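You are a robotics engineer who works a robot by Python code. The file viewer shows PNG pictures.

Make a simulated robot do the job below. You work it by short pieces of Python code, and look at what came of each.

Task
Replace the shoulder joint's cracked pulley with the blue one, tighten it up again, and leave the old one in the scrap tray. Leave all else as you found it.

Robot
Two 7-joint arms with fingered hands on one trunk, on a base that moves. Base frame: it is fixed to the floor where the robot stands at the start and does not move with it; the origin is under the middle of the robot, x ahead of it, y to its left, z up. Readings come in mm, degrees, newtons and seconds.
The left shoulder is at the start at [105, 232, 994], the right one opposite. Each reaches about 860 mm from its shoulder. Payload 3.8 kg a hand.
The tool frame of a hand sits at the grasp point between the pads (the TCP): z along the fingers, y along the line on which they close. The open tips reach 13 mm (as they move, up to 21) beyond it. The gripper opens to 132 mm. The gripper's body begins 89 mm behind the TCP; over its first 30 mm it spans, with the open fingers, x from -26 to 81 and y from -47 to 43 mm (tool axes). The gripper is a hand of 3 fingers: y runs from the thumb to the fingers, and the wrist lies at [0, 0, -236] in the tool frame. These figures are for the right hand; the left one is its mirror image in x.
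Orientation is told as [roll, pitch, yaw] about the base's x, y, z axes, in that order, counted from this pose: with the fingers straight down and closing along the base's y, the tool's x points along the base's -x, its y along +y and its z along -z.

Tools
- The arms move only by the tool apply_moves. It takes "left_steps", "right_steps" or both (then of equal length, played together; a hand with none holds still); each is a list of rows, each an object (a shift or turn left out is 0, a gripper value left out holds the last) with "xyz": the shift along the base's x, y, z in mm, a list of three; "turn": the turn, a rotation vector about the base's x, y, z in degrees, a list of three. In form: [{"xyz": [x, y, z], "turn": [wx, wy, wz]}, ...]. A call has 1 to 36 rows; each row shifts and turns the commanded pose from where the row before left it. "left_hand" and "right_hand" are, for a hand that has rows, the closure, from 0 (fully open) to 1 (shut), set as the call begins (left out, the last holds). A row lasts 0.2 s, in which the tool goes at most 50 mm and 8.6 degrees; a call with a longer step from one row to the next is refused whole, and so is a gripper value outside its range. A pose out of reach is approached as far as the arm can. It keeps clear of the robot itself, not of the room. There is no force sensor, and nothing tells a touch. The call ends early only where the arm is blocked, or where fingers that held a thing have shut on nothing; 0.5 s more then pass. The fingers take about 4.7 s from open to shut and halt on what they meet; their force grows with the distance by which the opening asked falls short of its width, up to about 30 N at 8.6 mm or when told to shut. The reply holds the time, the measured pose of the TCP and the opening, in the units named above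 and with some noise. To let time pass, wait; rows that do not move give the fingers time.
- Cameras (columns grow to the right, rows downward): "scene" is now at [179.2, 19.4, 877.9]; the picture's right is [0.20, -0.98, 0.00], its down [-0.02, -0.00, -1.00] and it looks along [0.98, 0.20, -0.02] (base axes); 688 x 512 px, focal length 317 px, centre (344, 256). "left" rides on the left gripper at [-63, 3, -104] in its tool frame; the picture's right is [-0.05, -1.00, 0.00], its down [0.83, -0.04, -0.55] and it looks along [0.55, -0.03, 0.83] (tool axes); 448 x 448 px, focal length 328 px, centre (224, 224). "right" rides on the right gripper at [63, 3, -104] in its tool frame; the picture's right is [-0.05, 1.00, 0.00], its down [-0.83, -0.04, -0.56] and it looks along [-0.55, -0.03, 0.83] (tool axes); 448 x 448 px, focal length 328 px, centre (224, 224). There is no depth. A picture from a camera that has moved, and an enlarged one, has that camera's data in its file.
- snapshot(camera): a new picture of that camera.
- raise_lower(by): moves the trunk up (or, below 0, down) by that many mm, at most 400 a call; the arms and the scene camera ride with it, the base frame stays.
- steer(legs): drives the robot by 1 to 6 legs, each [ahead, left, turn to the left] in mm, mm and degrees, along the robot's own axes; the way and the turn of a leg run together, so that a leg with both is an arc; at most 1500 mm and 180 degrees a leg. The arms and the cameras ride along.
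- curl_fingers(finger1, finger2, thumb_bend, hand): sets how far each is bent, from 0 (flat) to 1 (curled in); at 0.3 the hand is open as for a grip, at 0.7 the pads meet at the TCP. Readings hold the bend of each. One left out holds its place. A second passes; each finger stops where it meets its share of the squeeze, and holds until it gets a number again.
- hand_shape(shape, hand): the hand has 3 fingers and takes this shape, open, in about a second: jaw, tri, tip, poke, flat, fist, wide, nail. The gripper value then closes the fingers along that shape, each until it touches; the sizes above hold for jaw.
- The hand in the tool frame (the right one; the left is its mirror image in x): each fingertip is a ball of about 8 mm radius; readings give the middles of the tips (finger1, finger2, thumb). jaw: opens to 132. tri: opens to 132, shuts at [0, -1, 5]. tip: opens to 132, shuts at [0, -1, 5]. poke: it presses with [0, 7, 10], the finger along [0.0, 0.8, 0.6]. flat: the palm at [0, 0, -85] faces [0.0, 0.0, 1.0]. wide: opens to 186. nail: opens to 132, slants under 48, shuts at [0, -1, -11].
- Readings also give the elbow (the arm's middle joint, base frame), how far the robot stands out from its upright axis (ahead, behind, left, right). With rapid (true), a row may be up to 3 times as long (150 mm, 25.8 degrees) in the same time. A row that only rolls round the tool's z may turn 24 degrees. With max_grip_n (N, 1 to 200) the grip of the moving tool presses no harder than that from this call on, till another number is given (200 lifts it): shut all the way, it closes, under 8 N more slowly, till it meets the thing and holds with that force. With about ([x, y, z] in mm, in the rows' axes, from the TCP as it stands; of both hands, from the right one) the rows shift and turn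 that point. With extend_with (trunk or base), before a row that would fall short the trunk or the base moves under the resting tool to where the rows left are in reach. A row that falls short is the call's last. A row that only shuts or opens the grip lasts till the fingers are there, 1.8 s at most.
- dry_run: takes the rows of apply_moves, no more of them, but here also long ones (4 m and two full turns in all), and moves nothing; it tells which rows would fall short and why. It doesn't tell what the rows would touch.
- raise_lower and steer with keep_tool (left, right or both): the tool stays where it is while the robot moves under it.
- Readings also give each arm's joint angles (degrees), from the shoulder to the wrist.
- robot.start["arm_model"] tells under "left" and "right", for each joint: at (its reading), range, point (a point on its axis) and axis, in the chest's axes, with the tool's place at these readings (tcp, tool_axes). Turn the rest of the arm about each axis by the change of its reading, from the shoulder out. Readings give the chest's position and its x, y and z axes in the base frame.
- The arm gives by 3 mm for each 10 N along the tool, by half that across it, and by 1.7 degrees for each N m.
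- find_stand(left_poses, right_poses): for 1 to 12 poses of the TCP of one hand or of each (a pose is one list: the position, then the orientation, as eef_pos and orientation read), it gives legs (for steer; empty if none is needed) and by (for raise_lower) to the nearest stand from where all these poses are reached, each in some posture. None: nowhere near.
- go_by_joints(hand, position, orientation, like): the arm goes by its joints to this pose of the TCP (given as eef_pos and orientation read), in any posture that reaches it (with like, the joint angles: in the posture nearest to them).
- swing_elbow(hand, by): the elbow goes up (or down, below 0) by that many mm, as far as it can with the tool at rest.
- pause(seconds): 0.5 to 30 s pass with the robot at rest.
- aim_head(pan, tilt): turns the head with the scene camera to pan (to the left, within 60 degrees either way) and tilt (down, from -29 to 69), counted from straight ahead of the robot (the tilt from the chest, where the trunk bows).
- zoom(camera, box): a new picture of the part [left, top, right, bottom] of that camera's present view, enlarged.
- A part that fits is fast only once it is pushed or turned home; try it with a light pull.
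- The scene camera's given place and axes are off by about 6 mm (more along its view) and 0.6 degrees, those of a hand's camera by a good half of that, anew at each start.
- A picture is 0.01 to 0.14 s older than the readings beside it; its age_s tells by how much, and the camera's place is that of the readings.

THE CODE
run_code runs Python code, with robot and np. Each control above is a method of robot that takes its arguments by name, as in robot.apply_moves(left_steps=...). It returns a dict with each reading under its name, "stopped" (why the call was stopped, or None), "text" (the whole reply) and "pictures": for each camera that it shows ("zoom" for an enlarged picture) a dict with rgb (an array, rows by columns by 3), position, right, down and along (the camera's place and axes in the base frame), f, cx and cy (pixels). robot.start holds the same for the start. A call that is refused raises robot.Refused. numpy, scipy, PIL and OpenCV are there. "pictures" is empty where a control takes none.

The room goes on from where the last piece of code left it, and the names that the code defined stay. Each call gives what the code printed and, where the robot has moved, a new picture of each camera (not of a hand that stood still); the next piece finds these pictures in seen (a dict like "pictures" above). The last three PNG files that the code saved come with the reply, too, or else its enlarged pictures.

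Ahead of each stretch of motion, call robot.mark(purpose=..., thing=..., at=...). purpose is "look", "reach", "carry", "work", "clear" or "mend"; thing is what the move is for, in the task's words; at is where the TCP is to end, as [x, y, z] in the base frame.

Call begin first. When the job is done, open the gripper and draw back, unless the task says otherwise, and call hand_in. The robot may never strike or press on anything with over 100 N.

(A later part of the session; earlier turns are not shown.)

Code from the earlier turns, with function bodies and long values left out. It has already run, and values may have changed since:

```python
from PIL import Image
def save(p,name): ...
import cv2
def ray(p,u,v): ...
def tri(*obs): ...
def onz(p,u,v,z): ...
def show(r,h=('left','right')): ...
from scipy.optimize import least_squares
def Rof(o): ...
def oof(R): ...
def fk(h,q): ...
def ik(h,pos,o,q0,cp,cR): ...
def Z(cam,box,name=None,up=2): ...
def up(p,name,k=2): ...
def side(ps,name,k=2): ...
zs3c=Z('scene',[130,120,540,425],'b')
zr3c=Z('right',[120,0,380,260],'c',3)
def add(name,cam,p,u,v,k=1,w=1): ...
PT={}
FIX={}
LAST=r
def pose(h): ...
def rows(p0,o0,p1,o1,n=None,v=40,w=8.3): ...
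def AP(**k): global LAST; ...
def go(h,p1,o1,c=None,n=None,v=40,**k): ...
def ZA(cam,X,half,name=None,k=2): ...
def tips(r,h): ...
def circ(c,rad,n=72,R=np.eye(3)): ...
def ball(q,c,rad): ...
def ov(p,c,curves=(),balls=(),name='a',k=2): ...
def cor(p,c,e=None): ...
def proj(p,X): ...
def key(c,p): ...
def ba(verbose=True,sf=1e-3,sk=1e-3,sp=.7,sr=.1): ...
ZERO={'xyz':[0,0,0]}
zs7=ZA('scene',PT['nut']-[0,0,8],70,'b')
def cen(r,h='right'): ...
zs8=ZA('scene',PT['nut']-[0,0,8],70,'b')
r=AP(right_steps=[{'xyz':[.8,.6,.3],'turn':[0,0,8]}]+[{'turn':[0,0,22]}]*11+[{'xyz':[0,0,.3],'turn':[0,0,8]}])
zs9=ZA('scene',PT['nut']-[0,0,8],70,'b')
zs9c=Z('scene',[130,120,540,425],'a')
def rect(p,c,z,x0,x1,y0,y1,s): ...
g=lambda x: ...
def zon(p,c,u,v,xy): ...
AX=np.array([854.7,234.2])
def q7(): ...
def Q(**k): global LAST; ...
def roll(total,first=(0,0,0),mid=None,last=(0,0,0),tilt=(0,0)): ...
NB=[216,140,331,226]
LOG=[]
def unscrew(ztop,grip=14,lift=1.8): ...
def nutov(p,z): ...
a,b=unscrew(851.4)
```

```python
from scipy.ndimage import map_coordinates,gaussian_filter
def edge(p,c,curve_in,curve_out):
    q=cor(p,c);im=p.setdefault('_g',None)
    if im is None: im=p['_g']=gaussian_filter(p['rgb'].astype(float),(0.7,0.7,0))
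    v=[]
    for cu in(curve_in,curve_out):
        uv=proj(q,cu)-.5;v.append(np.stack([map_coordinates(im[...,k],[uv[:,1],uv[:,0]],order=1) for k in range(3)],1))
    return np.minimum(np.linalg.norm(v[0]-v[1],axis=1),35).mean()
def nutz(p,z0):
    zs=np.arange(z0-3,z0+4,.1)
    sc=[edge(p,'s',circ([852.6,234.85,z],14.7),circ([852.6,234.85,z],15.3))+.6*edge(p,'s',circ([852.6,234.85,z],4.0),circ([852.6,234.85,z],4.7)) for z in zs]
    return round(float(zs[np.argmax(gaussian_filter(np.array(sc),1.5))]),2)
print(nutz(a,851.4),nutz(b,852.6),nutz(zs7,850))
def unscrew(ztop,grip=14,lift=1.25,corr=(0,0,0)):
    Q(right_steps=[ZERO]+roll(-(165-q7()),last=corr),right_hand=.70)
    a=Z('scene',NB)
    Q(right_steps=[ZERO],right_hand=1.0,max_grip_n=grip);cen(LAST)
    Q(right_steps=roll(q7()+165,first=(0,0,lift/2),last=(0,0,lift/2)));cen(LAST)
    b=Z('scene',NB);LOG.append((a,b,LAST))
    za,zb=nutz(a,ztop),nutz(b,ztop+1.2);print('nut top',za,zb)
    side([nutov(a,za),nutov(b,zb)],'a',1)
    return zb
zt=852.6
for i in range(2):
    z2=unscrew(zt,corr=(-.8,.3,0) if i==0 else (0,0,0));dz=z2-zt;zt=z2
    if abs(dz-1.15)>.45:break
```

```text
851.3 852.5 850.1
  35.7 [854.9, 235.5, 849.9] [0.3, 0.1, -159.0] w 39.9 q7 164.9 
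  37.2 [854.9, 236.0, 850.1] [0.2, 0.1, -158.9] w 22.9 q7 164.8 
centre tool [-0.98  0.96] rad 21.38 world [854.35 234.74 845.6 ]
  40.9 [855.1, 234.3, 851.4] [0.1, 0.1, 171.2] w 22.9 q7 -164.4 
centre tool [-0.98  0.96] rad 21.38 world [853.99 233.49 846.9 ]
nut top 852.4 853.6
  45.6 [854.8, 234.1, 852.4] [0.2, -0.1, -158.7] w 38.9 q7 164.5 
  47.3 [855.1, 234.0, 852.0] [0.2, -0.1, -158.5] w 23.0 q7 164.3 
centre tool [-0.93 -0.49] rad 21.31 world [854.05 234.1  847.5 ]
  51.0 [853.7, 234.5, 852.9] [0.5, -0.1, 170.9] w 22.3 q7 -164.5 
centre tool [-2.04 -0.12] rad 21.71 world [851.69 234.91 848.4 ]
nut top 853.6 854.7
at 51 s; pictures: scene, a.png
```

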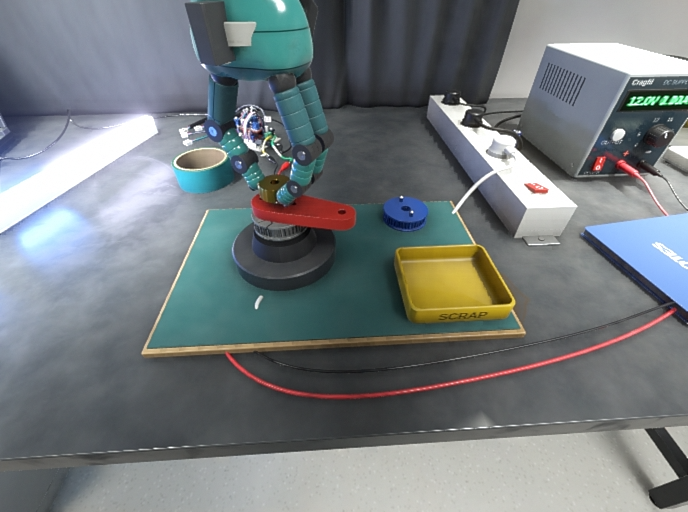

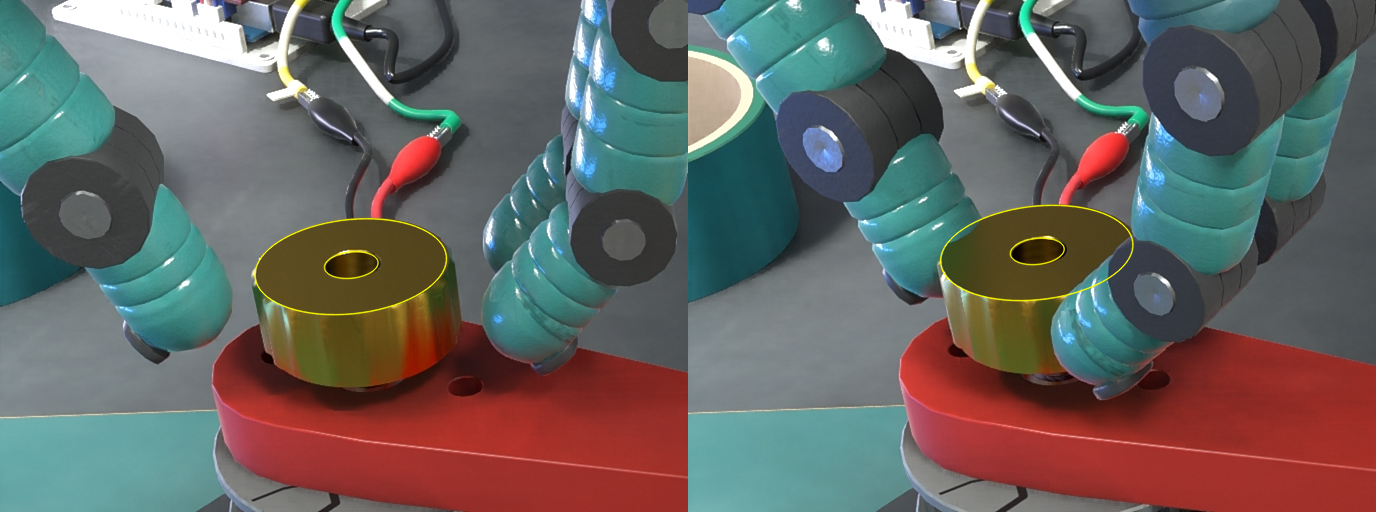

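```python
for i in range(3):
    z2=unscrew(zt,lift=2.8,corr=(-.4,0,0) if i==0 else (0,0,-1.6));dz=z2-zt;zt=z2
    if abs(dz-1.15)>.35:break
zr=Z('right',[150,130,300,280],'b')
```

```text
55.7 [853.8, 234.2, 853.2] [0.0, -0.1, -158.9] w 38.8 q7 164.6 
  56.9 [853.7, 234.5, 852.7] [-0.1, -0.1, -158.6] w 22.6 q7 164.4 
centre tool [0.34 0.2 ] rad 21.3 world [854.08 234.44 848.2 ]
  60.5 [853.9, 233.7, 855.7] [0.4, -0.2, 171.0] w 22.2 q7 -164.5 
centre tool [0.34 0.2 ] rad 21.3 world [854.18 233.42 851.2 ]
nut top 854.7 857.8
at 60 s; pictures: scene, a.png, b.png
```

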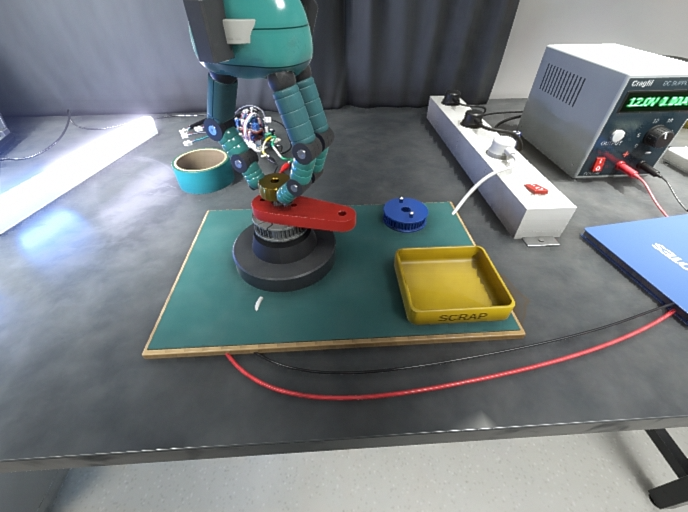

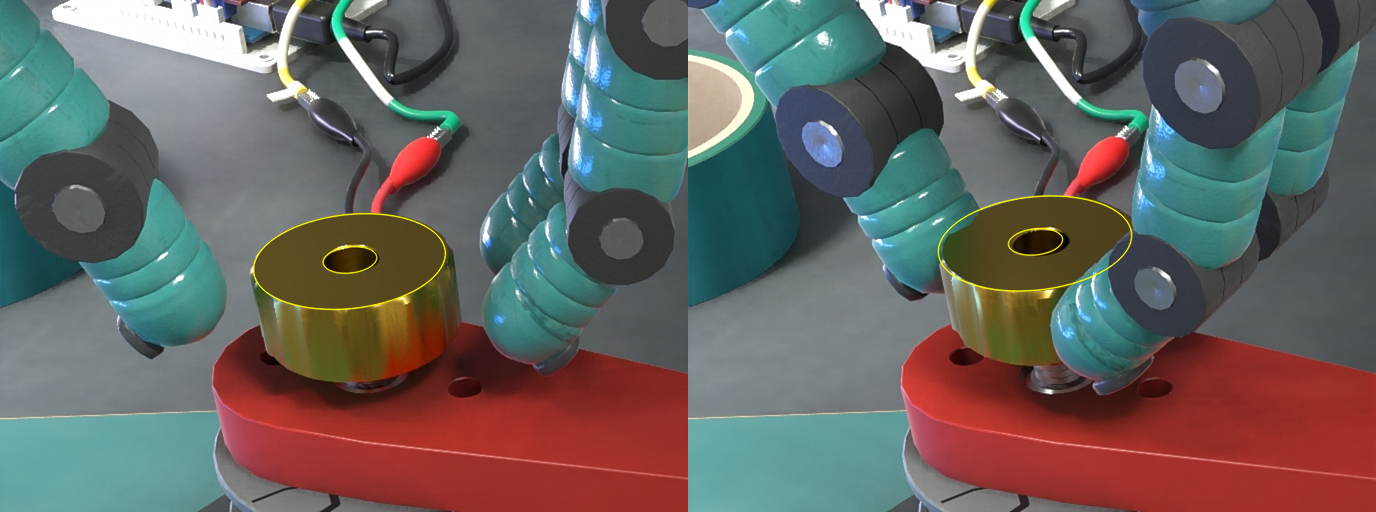

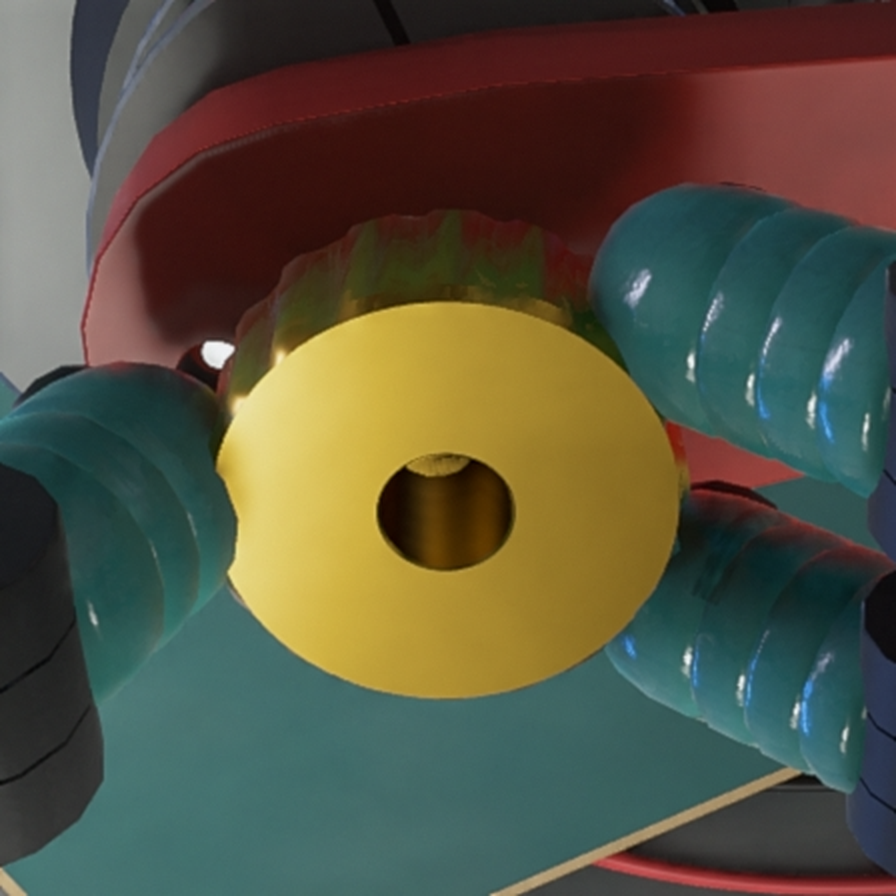

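```python
robot.mark(purpose='carry',thing='nut',at=[790,160,776])
Q(right_steps=[{'xyz':[0,0,d]} for d in (2,3,4,5,6)])
a=Z('scene',NB,'a')
print(nutz(a,877.5));cen(LAST)
q=cor(zs3c,'s');q2=cor(zr3c,'r')
for n,(u,v,u2,v2) in {'FLtop':(894,433,440,350),'FRtop':(1180,421,110,366),'NRtop':(1291,626,52,10)}.items(): print(n,tri((q,u/2,v/2),(q2,u2/3,v2/3)))
Image.fromarray(rect(zs3c,'s',785,770,930,-20,140,6)).save('b.png')
```

```text
61.8 [854.6, 235.1, 876.2] [0.3, -0.1, 170.7] w 22.2 q7 -164.1 
878.3
centre tool [0.34 0.2 ] rad 21.3 world [854.89 234.82 871.7 ]
FLtop (array([870.5, 114.2, 783.5]), array([0.7, 0.7]))
FRtop (array([898.2,  27. , 784.4]), array([0.9, 0.9]))
NRtop (array([820.2,   2.7, 783.2]), array([1., 1.]))
at 62 s; pictures: scene, right, a.png, b.png
```

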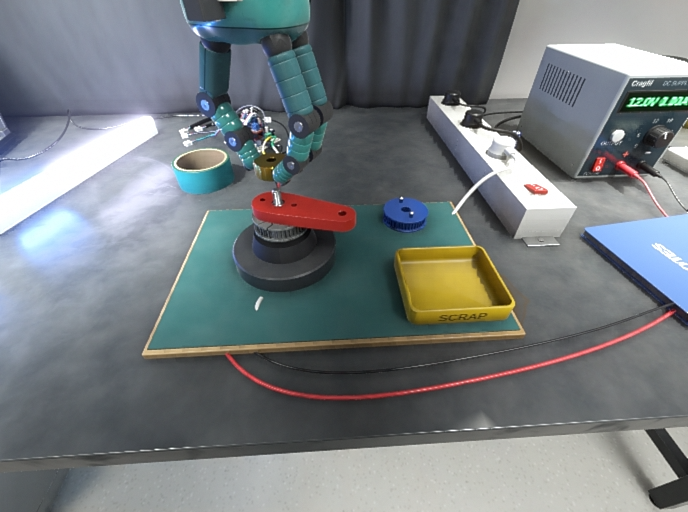

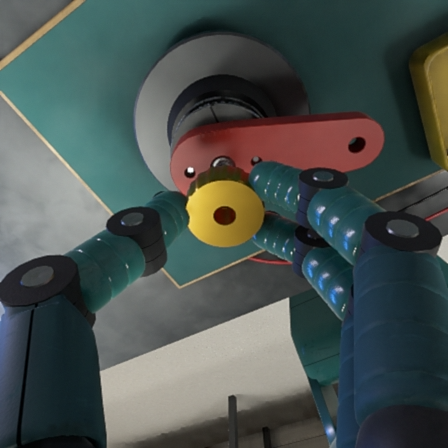

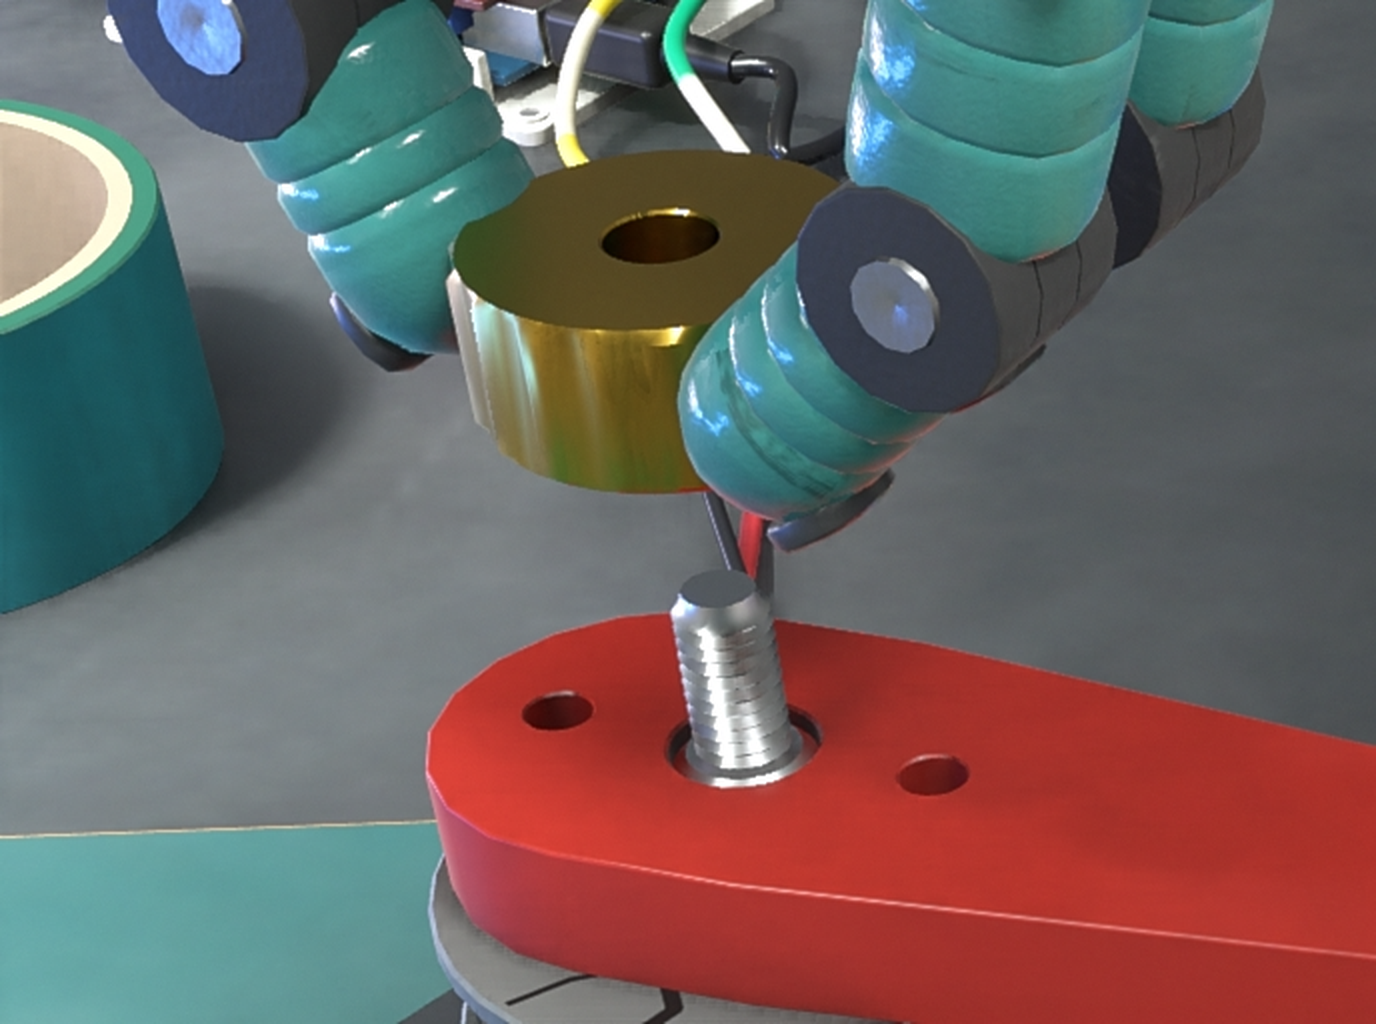

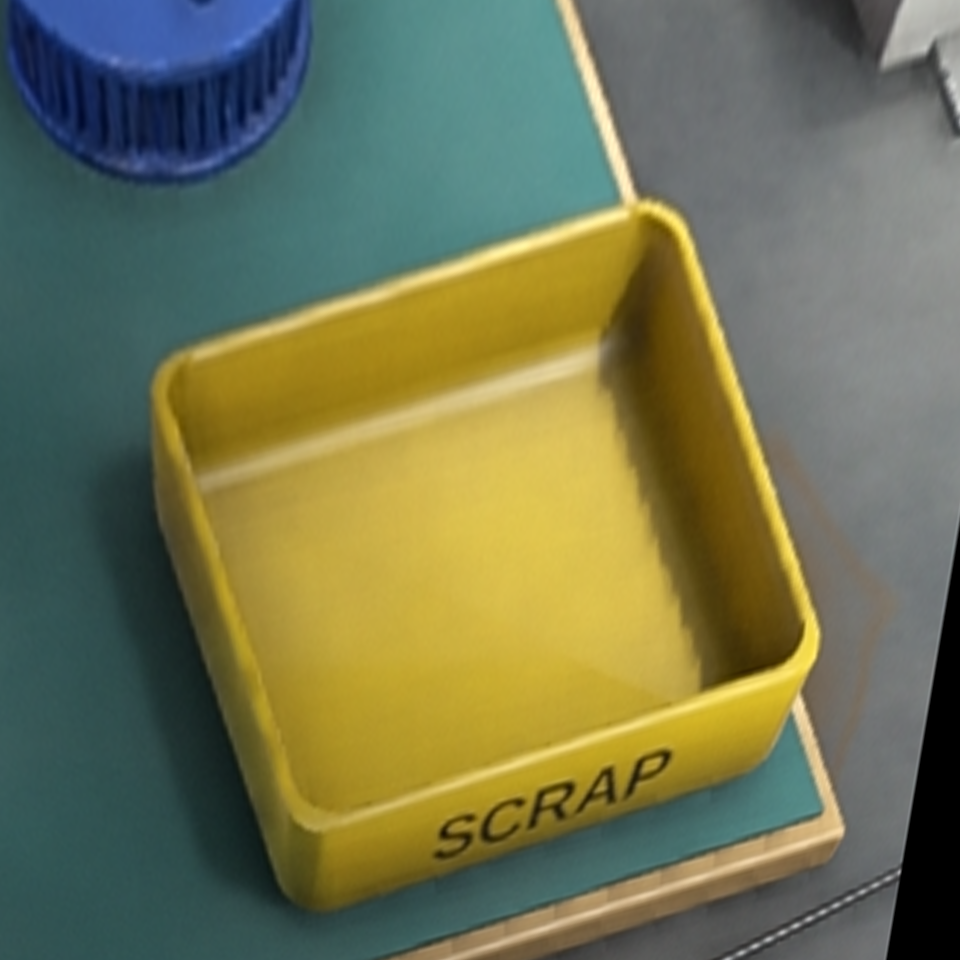

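```python
zs10=a;q=cor(a,'s')
for u,v in((558,710),(744,743),(933,774)):print(onz(q,u/2,v/2,833.7))
print(zon(a,'s',717/2,588/2,PT['nut']))
from scipy.interpolate import BSpline
def path(pts,n,ease=True):
    """smooth path by control points (x,y,z,r,p,yaw); returns rows"""
    P=np.array(pts,float);k=min(2,len(P)-1)
    t=np.r_[[0]*k,np.linspace(0,1,len(P)-k+1),[1]*k];C=BSpline(t,P,k)(np.linspace(0,1,400))
    d=np.maximum(np.linalg.norm(np.diff(C[:,:3],axis=0),axis=1)/45,np.linalg.norm(np.diff(C[:,3:],axis=0),axis=1)/8.4);s=np.r_[0,np.cumsum(d)]
    w=np.ones(n)
    if ease and n>4: w[0]=.5;w[-2]=.65;w[-1]=.3
    u=np.r_[0,np.cumsum(w)]/w.sum()*s[-1];assert s[-1]/w.sum()<=1.0,('need',s[-1]+1.6)
    W=np.stack([np.interp(u,s,C[:,i]) for i in range(6)],1)
    return [rows(W[i,:3],W[i,3:],W[i+1,:3],W[i+1,3:],1)[0] for i in range(n)]
CMD={'right':np.array([854.0,234.5,876.8,0.2,-0.1,170.9]),'left':np.r_[pose('left')]}
def MV(n,right=None,left=None,ease=True,**k):
    a={}
    for h,w in(('right',right),('left',left)):
        if w is not None: a[h+'_steps']=path([CMD[h]]+[list(p) for p in w],n,ease)
    r=AP(**a,**k)
    for h,w in(('right',right),('left',left)):
        if w is not None: CMD[h]=np.array(w[-1],float)
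    return r
print(CMD)
r=MV(13,right=[[786,165,880,0,0,171],[786,160,830,0,0,171],[786,160,781,0,0,171]],left=[[790,410,960,0,0,88]],left_hand=.53)
a=ZA('scene',[786,160,775],70,'a');cen(r)
```

```text
[853.73505057 251.82399368 833.7       ]
[852.95205776 234.6092117  833.7       ]
[852.52655794 217.68352913 833.7       ]
[852.7616451  234.56109436 848.41575936]
{'right': array([854. , 234.5, 876.8,   0.2,  -0.1, 170.9]), 'left': array([ 655.8,  431.6, 1184.1,    0. ,    0. ,   17.8])}
t 64.8 stopped None
left [789.9, 410.0, 959.4] [0.0, -0.2, 88.1] w 61.2 bend [0.52, 0.52, 0.51] tips [[-12.1, 39.4, 4.9], [12.4, 38.4, 5.7], [0.1, -39.7, 4.1]] 
   q [92.5, 71.9, -67.9, 110.9, -84.2, 89.5, 40.3] elbow [551.4, 589.8, 1195.8]
right [786.4, 160.2, 781.9] [-0.1, 0.1, 170.6] w 22.2 bend [0.64, 0.64, 0.63] tips [[12.2, 17.9, 4.5], [-10.9, 18.3, 4.5], [0.2, -21.1, 3.9]] 
   q [96.6, 34.1, -94.9, 107.2, 78.6, -68.8, -147.0] elbow [865.4, -103.0, 1130.1]
base [425.1, 54.1, 17.8] chest [435.5, 60.5, 1152.8] [0.9178, 0.2943, -0.2665] trunk [-449.0, 33.0] out [526.0, 280.0, 534.0, 352.0] head [-3.1, 42.0]
EXTRA ["left joints allow a turn about the tool's z of: [210.0, -130.0]", "right joints allow a turn about the tool's z of: [340.0, -20.0]"]
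centre tool [0.34 0.2 ] rad 21.3 world [786.71 159.95 777.4 ]
at 65 s; pictures: scene, right, left, a.png
```

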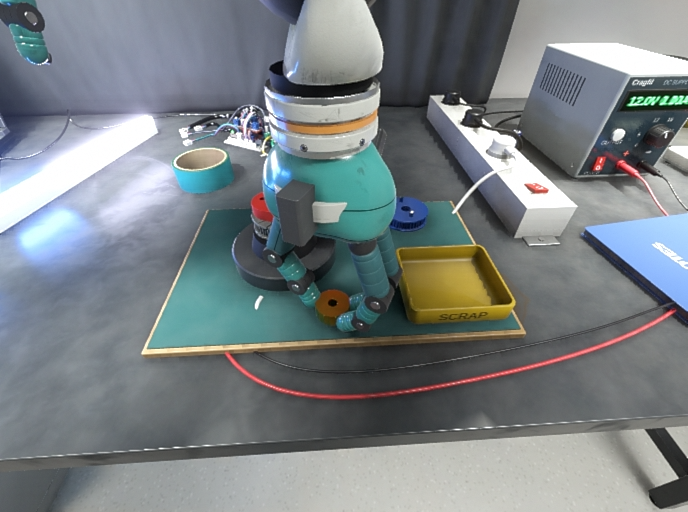

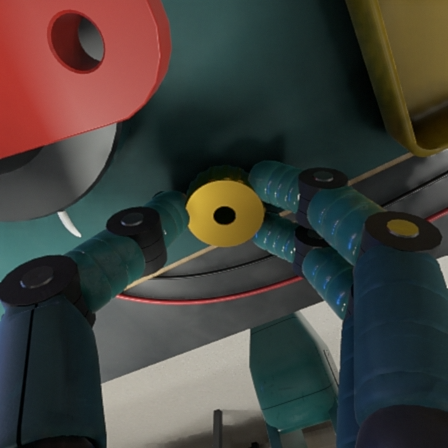

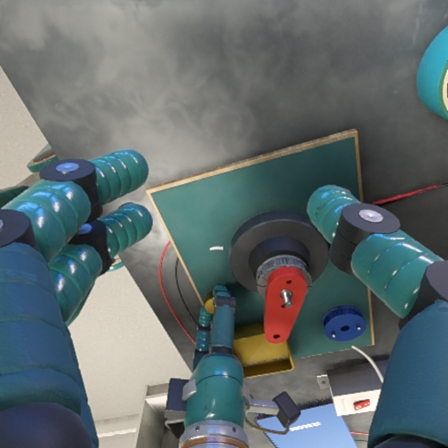

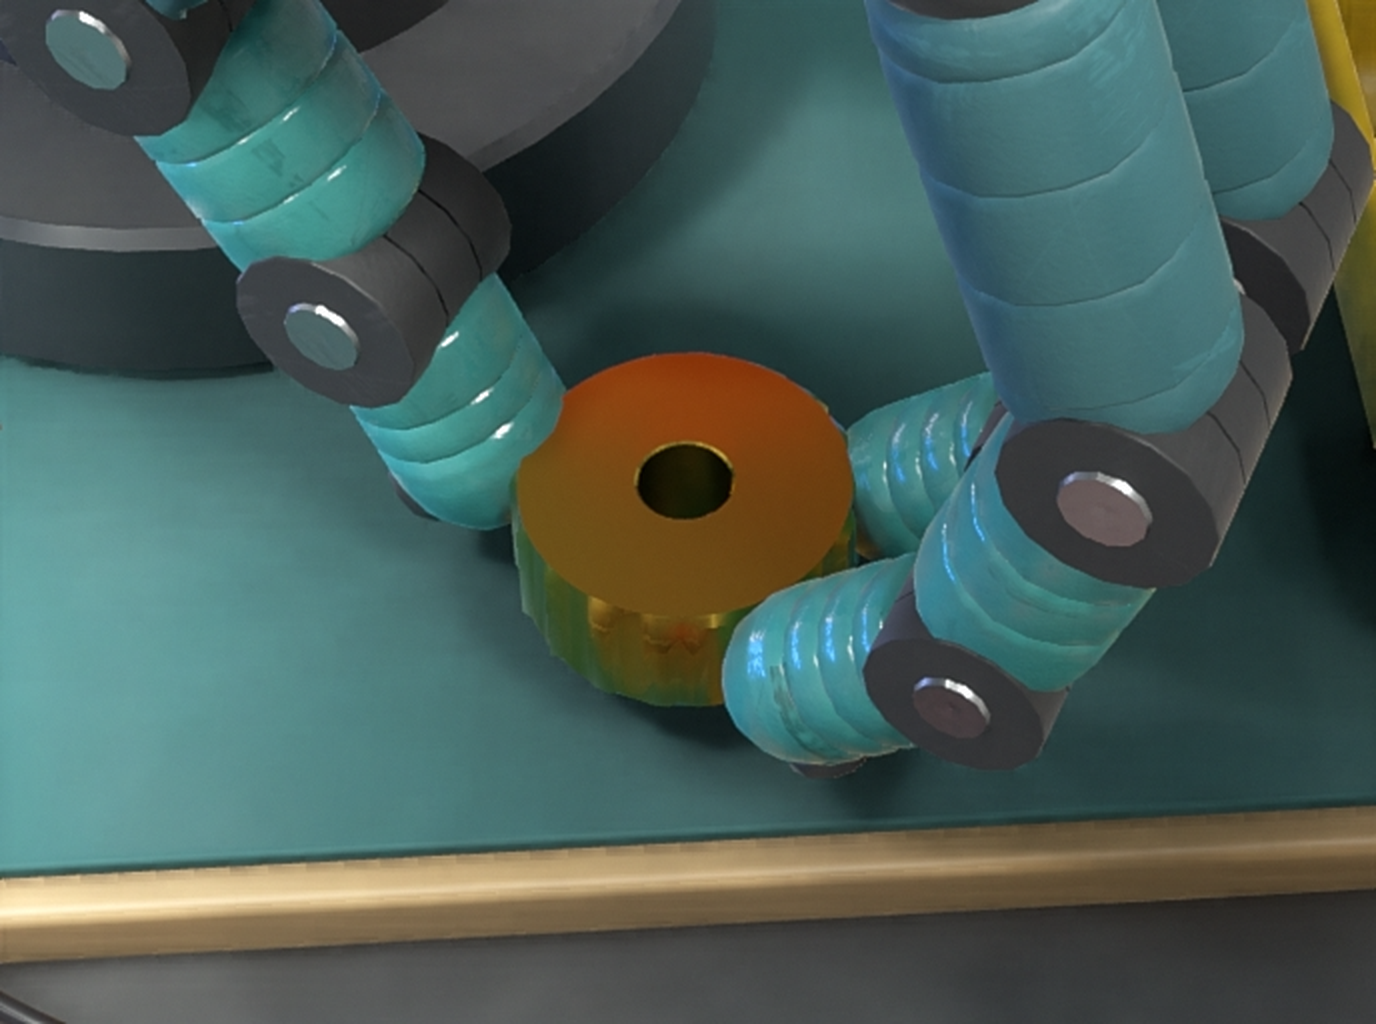

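```python
print(onz(cor(a,'s'),685.5/2,480/2,784))
r11=r;zl11a=Z('left',[240,230,390,380],'a');zl11b=Z('left',[90,60,390,360],'b')
r=MV(2,right=[[786,160,774.8,0,0,171]])
robot.mark(purpose='clear',thing='nut',at=[880,30,900])
r=AP(right_steps=[ZERO],right_hand=.72)
zs12=ZA('scene',[786,160,775],70,'c')
```

```text
[782.72450523 159.25293845 784.        ]
t 65.3 stopped None
right [786.0, 158.9, 776.4] [-0.2, 0.1, 170.6] w 22.2 bend [0.64, 0.64, 0.63] tips [[12.2, 17.9, 4.5], [-10.9, 18.3, 4.5], [0.2, -21.1, 3.9]] 
   q [96.1, 33.9, -95.2, 106.8, 77.9, -68.5, -147.1] elbow [868.1, -106.0, 1126.2]
base [425.2, 54.1, 17.8] chest [435.6, 60.4, 1152.8] [0.9178, 0.2943, -0.2665] trunk [-449.0, 33.0] out [526.0, 280.0, 534.0, 352.0] head [-3.1, 42.0]
EXTRA ["right joints allow a turn about the tool's z of: [340.0, -20.0]"]
t 66.6 stopped None
right [786.1, 159.9, 774.9] [-0.1, 0.1, 170.6] w 36.5 bend [0.58, 0.59, 0.59] tips [[11.8, 27.6, 6.3], [-11.4, 26.2, 5.2], [0.5, -28.1, 4.5]] 
   q [96.0, 33.9, -95.3, 106.7, 77.9, -68.4, -147.1] elbow [869.2, -103.4, 1124.3]
base [425.1, 54.1, 17.8] chest [435.5, 60.5, 1152.8] [0.9178, 0.2943, -0.2666] trunk [-449.0, 33.0] out [526.0, 280.0, 534.0, 352.0] head [-3.1, 42.0]
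EXTRA ["right joints allow a turn about the tool's z of: [340.0, -20.0]"]
at 67 s; pictures: scene, right, a.png, b.png, c.png
```

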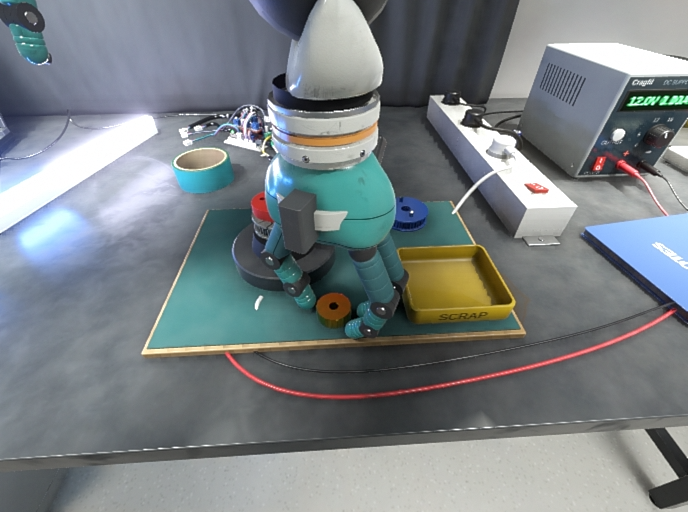

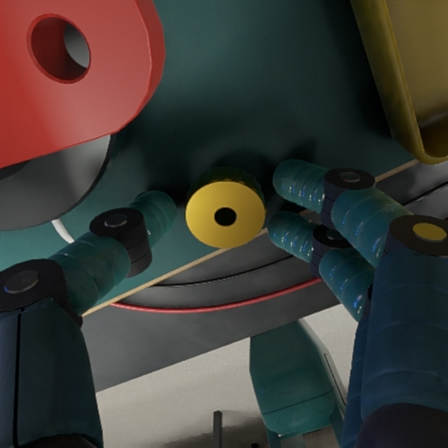

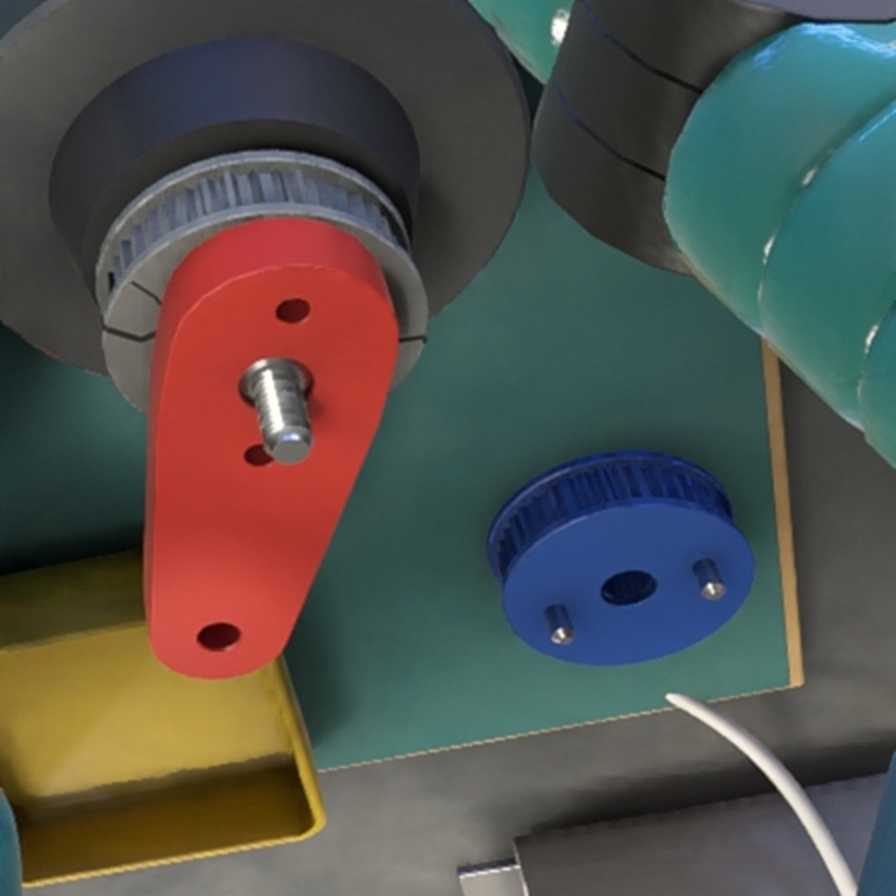

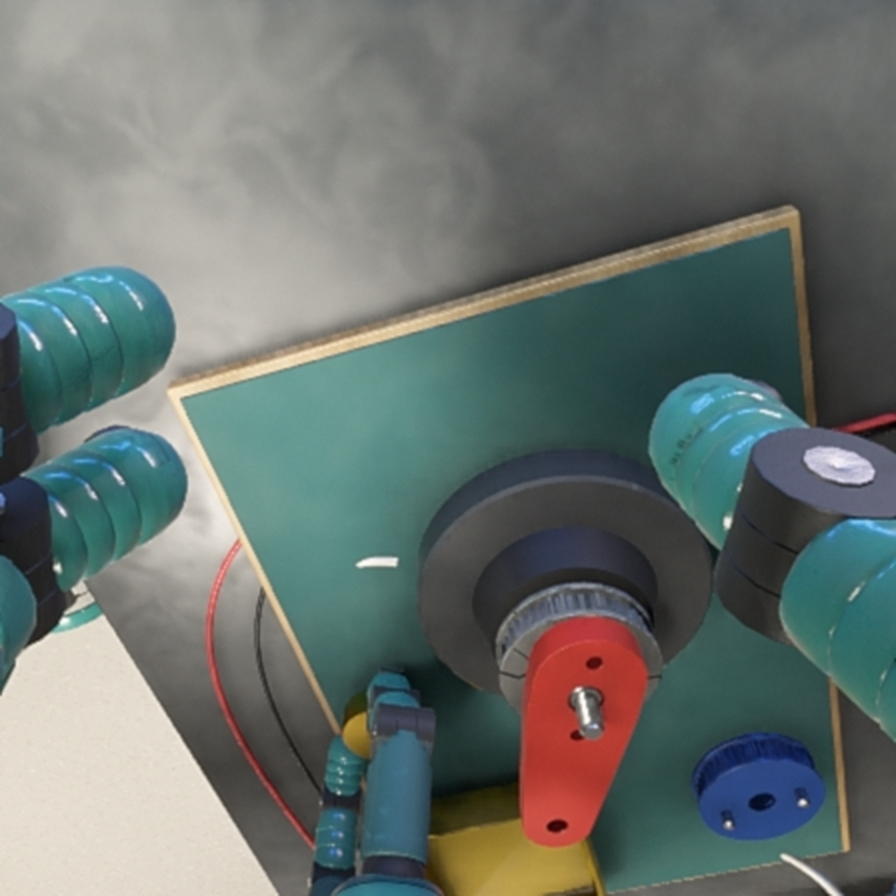

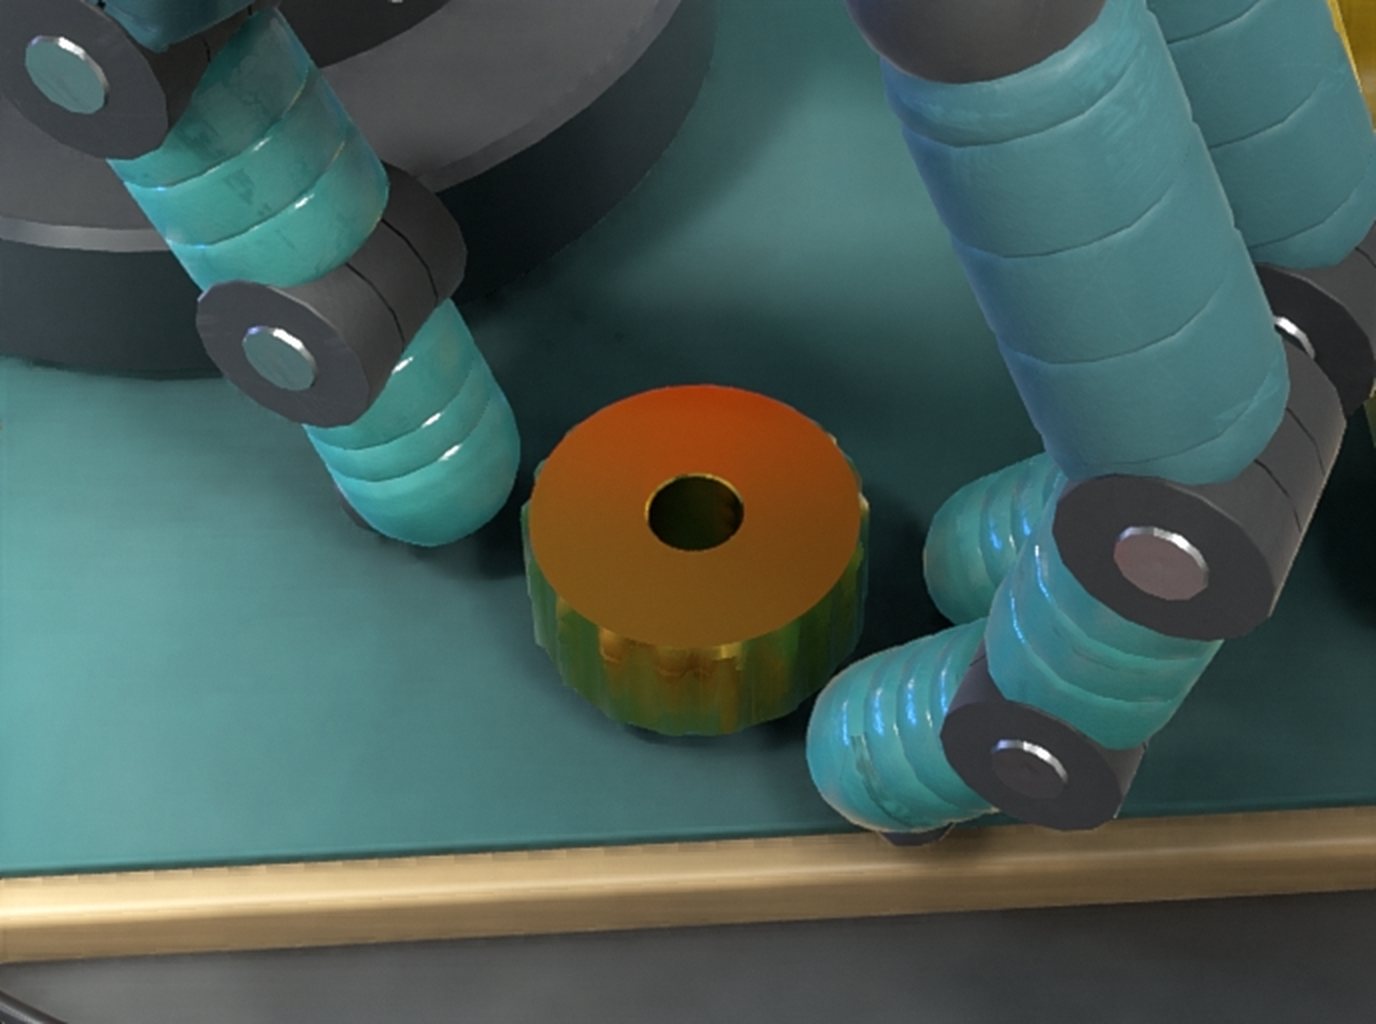

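```python
print('nut on mat',onz(cor(zs12,'s'),694.5/2,512/2,777.6))
zr12=Z('right',[150,140,300,290]);r12=r
T=tips(r11,'left');FIX.update({'l11f1':T[0],'l11f2':T[1],'l11th':T[2]})
add('l11f1','l',zl11b,114,327,2);add('l11f2','l',zl11b,132,483,2);add('l11th','l',zl11b,712,438,2,.6)
add('mFL','l',zl11b,788,226,2);add('mNL','l',zl11b,181,399,2)
add('lend','l',zl11a,219,636,2);add('blue','l',zl11a,628.5,587.5,2);add('pinF','l',zl11a,714,593,2);add('pinN','l',zl11a,563,638,2);add('mFR','l',zl11a,789,685,2)
add('stud','l',zl11a,290,449,2);add('stud','s',zs10,717,588,2);add('lpin2','l',zl11a,292.5,310.5,2);add('lpin2','s',zs10,558,710,2)
ba()
robot.mark(purpose='reach',thing='red link',at=[852,222,834])
r=MV(11,right=[[786,160,850,0,0,171],[790,130,900,0,0,171],[865,20,900,0,0,171]],left=[[830,330,945,0,0,88],[852.3,222,915,0,0,88],[852.3,222,872,0,0,88]])
r13=r;zs13=ZA('scene',[852.3,222,850],90,'a');zl13=Z('left',[74,40,374,340],'b')
```

```text
nut on mat [784.22510348 159.02570966 777.6       ]
cost 80.13222626615476
s [ 8.63 -1.57 -5.34 -0.38 -0.35  0.08  0.    0.  ] [0.81 0.72 0.81 0.09 0.09 0.09 0.   0.  ]
r [-3.25 -2.98 -9.1  -0.02  0.34 -0.09 -0.    0.  ] [0.24 0.23 0.38 0.08 0.08 0.09 0.   0.  ]
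l [-1.37  1.11 -5.96 -0.16 -0.07 -0.07  0.    0.  ] [0.35 0.29 0.48 0.11 0.12 0.1  0.   0.  ]
('l', 714, 453, 1286) [-0.52  0.44  0.38 -0.11 -0.11 -0.02]
('l', 788, 473, 1063) [-0.39  0.13 -0.57  0.05  0.02  0.02]
('r', 372, -53, 1293) [ 0.25  0.13  0.   -0.06  0.08 -0.04]
('r', 373, -52, 1123) [ 0.67  0.36 -0.   -0.    0.12 -0.08]
('r', 797, 121, 1292) [ 1.42  1.1  -1.09 -0.09  0.03  0.13]
('r', 836, 264, 1114) [ 1.45 -0.31  0.42  0.09  0.04  0.02]
('r', 910, 256, 987) [-0.04  1.39  0.2  -0.08 -0.    0.  ]
('s', 179, 19, 878) [-0.12 -0.15 -0.07  0.01  0.03  0.02]
('s', 201, 27, 1045) [ 0.24 -0.06  0.51  0.02  0.01 -0.05]
('s', 613, 112, 1000) [ 0.19  0.08 -0.51 -0.05 -0.05  0.04]
('s', 613, 112, 1001) [-0.05  0.08  0.02 -0.01 -0.   -0.  ]
blue [957.2 114.8 777.3] [0.6 0.3 0.4]
lend [850.4 169.1 833.7] [0.4 0.2 0.3]
lpin [852.2 218.2 833.8] [0.4 0.3 0.3]
lpin2 [853.8 252.  833.7] [0.5 0.8 0.9]
mFL [912.1 374.3 761. ] [0.5 0.4 0.4]
mFR [1014.9   58.7  761.1] [0.7 0.4 0.4]
mNL [711.1 307.4 761. ] [0.4 0.4 0.4]
mNR [814.6  -7.9 761. ] [0.6 0.4 0.4]
nut [852.5 235.1 850.3] [0.4 0.2 0.3]
pinF [972.2 122.9 785.1] [0.6 0.3 0.4]
pinN [942.1 106.7 785.1] [0.5 0.3 0.4]
stud [853.3 235.1 848. ] [0.5 0.8 0.8]
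[('nut', 's', [0.6, 0.7]), ('lend', 's', [-1.6, -0.2]), ('lend', 's', [0.5, 0.8]), ('mFR', 'r', [-0.5, 0.1]), ('mFR', 's', [-1.2, -0.1]), ('mNR', 'r', [0.3, 1.0]), ('lend', 'r', [0.1, 0.3]), ('l11f1', 'l', [-0.6, -0.3]), ('l11f2', 'l', [0.7, 0.1]), ('lend', 'l', [-0.4, -0.0]), ('pinN', 'l', [0.3, 0.1])]
t 69.3 stopped None
left [853.2, 224.1, 871.2] [0.0, -0.2, 88.2] w 61.2 bend [0.52, 0.52, 0.51] tips [[-12.1, 39.4, 4.9], [12.4, 38.4, 5.7], [0.1, -39.7, 4.1]] 
   q [94.4, 38.0, -75.9, 96.4, -95.3, 85.2, 58.6] elbow [684.1, 464.9, 1134.6]
right [864.9, 18.4, 899.9] [-0.2, 0.0, 170.6] w 36.4 bend [0.59, 0.59, 0.59] tips [[11.8, 26.4, 4.8], [-11.6, 25.8, 5.6], [0.5, -28.1, 4.5]] 
   q [101.8, 67.2, -88.7, 120.7, 92.3, -74.0, -168.4] elbow [846.6, -269.2, 1217.0]
base [425.1, 54.1, 17.8] chest [435.9, 60.2, 1154.8] [0.9184, 0.2945, -0.264] trunk [-449.0, 33.0] out [529.0, 280.0, 370.0, 511.0] head [-3.1, 42.0]
EXTRA ["left joints allow a turn about the tool's z of: [230.0, -110.0]", "right joints allow a turn about the tool's z of: [340.0, 0.0]"]
at 69 s; pictures: scene, right, left, a.png, b.png
```

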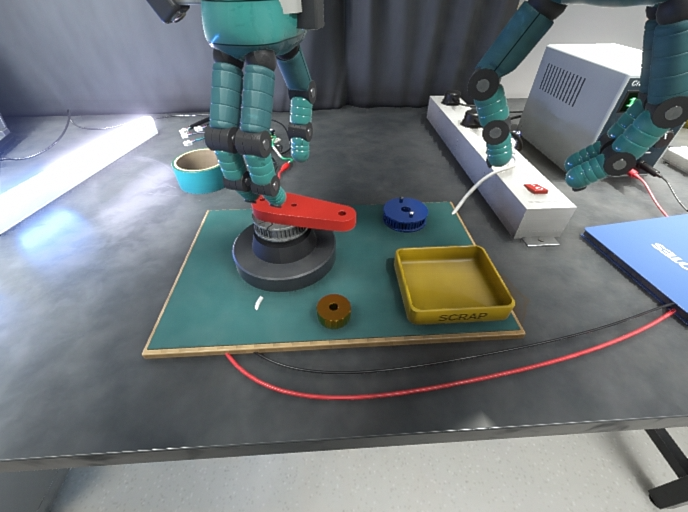

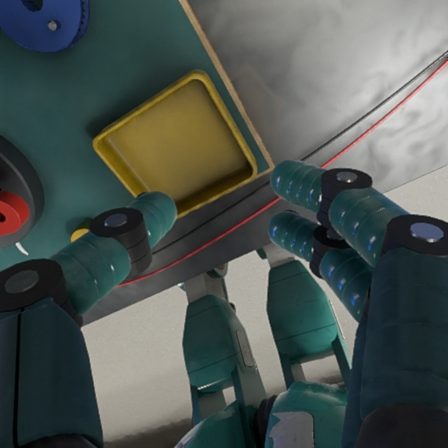

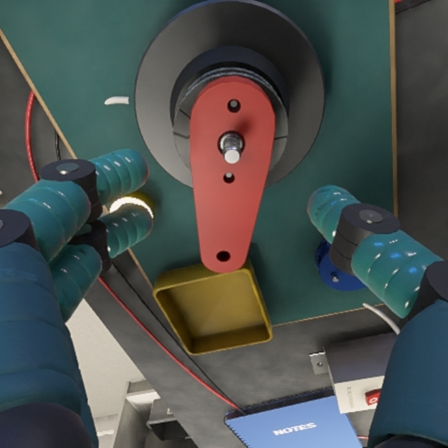

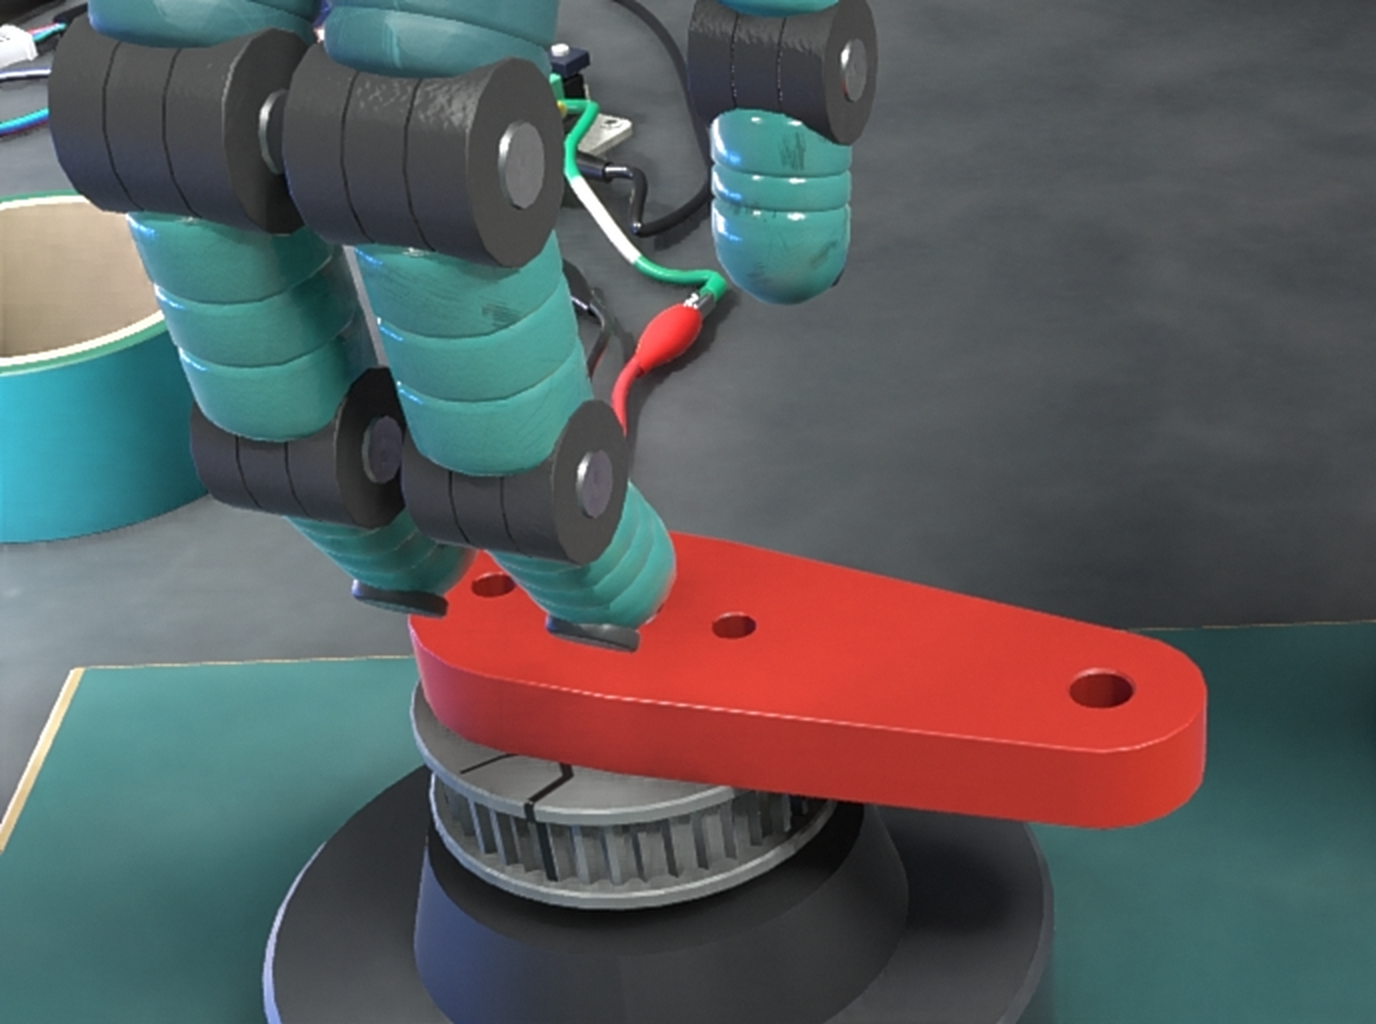

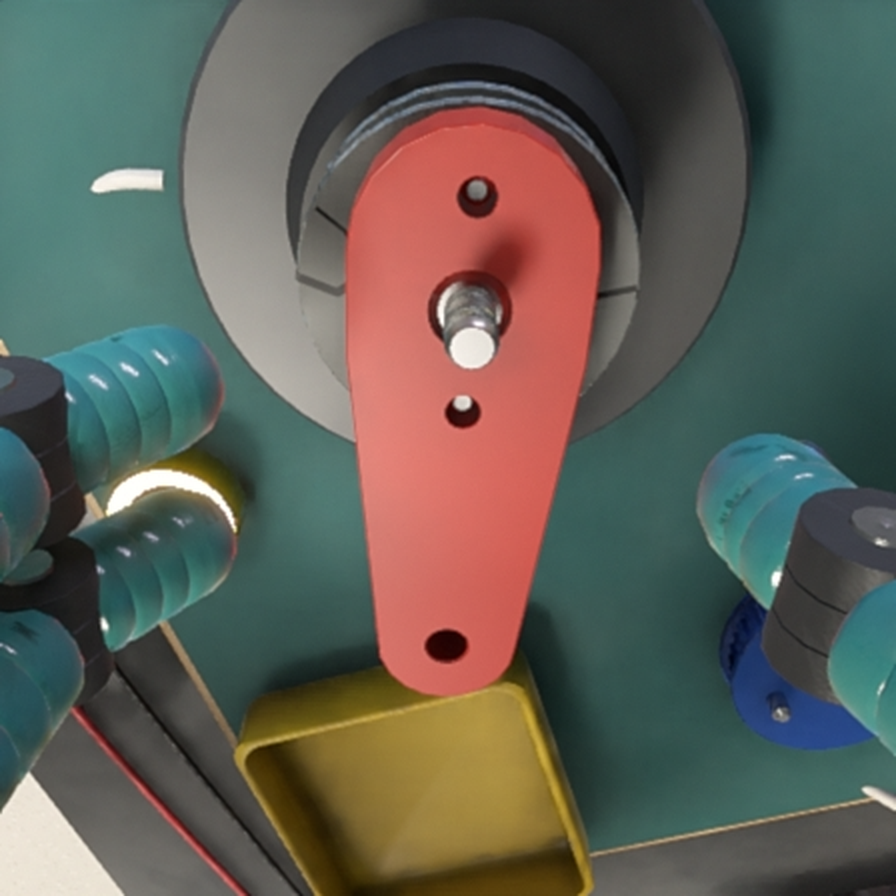

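```python
for n,u,v in(('lpin2',477.5,196),('lpin',463,411),('lend',446.5,645),('stud',471.5,347),('pinN',782,716)): add(n,'l',zl13,u,v,2)
T=tips(r13,'left')
def f(d):
    q=cor(zl13,'l');q['position']=q['position']+d
    e=[(proj(q,PT[n])-np.array([u,v])/2)*160/q['f'] for n,u,v in(('lpin2',477.5,196),('lpin',463,411),('lend',446.5,645),('stud',471.5,347))]
    q=cor(zs13,'s');e.append((proj(q,T[2]+d)-np.array([782,236])/2)*330/q['f'])
    return np.ravel(e)
s=least_squares(f,np.zeros(3));print(s.x,s.fun.round(2))
ov(zs13,'s',[circ([852.7,234.8,z],28) for z in(820.7,804.7)],T,'a');ov(zl13,'l',[circ([852.7,234.8,833.7],20),circ([852.7,234.8,833.7],6.3),circ([852.7,234.8,820.7],28)],T,'b');
```

```text
[-1.05230796  0.24612545  0.4680777 ] [ 0.08  0.27 -0.38 -0.19 -0.22 -0.38  0.2  -0.17 -0.33  0.31]
at 69 s; pictures: a.png, b.png
```

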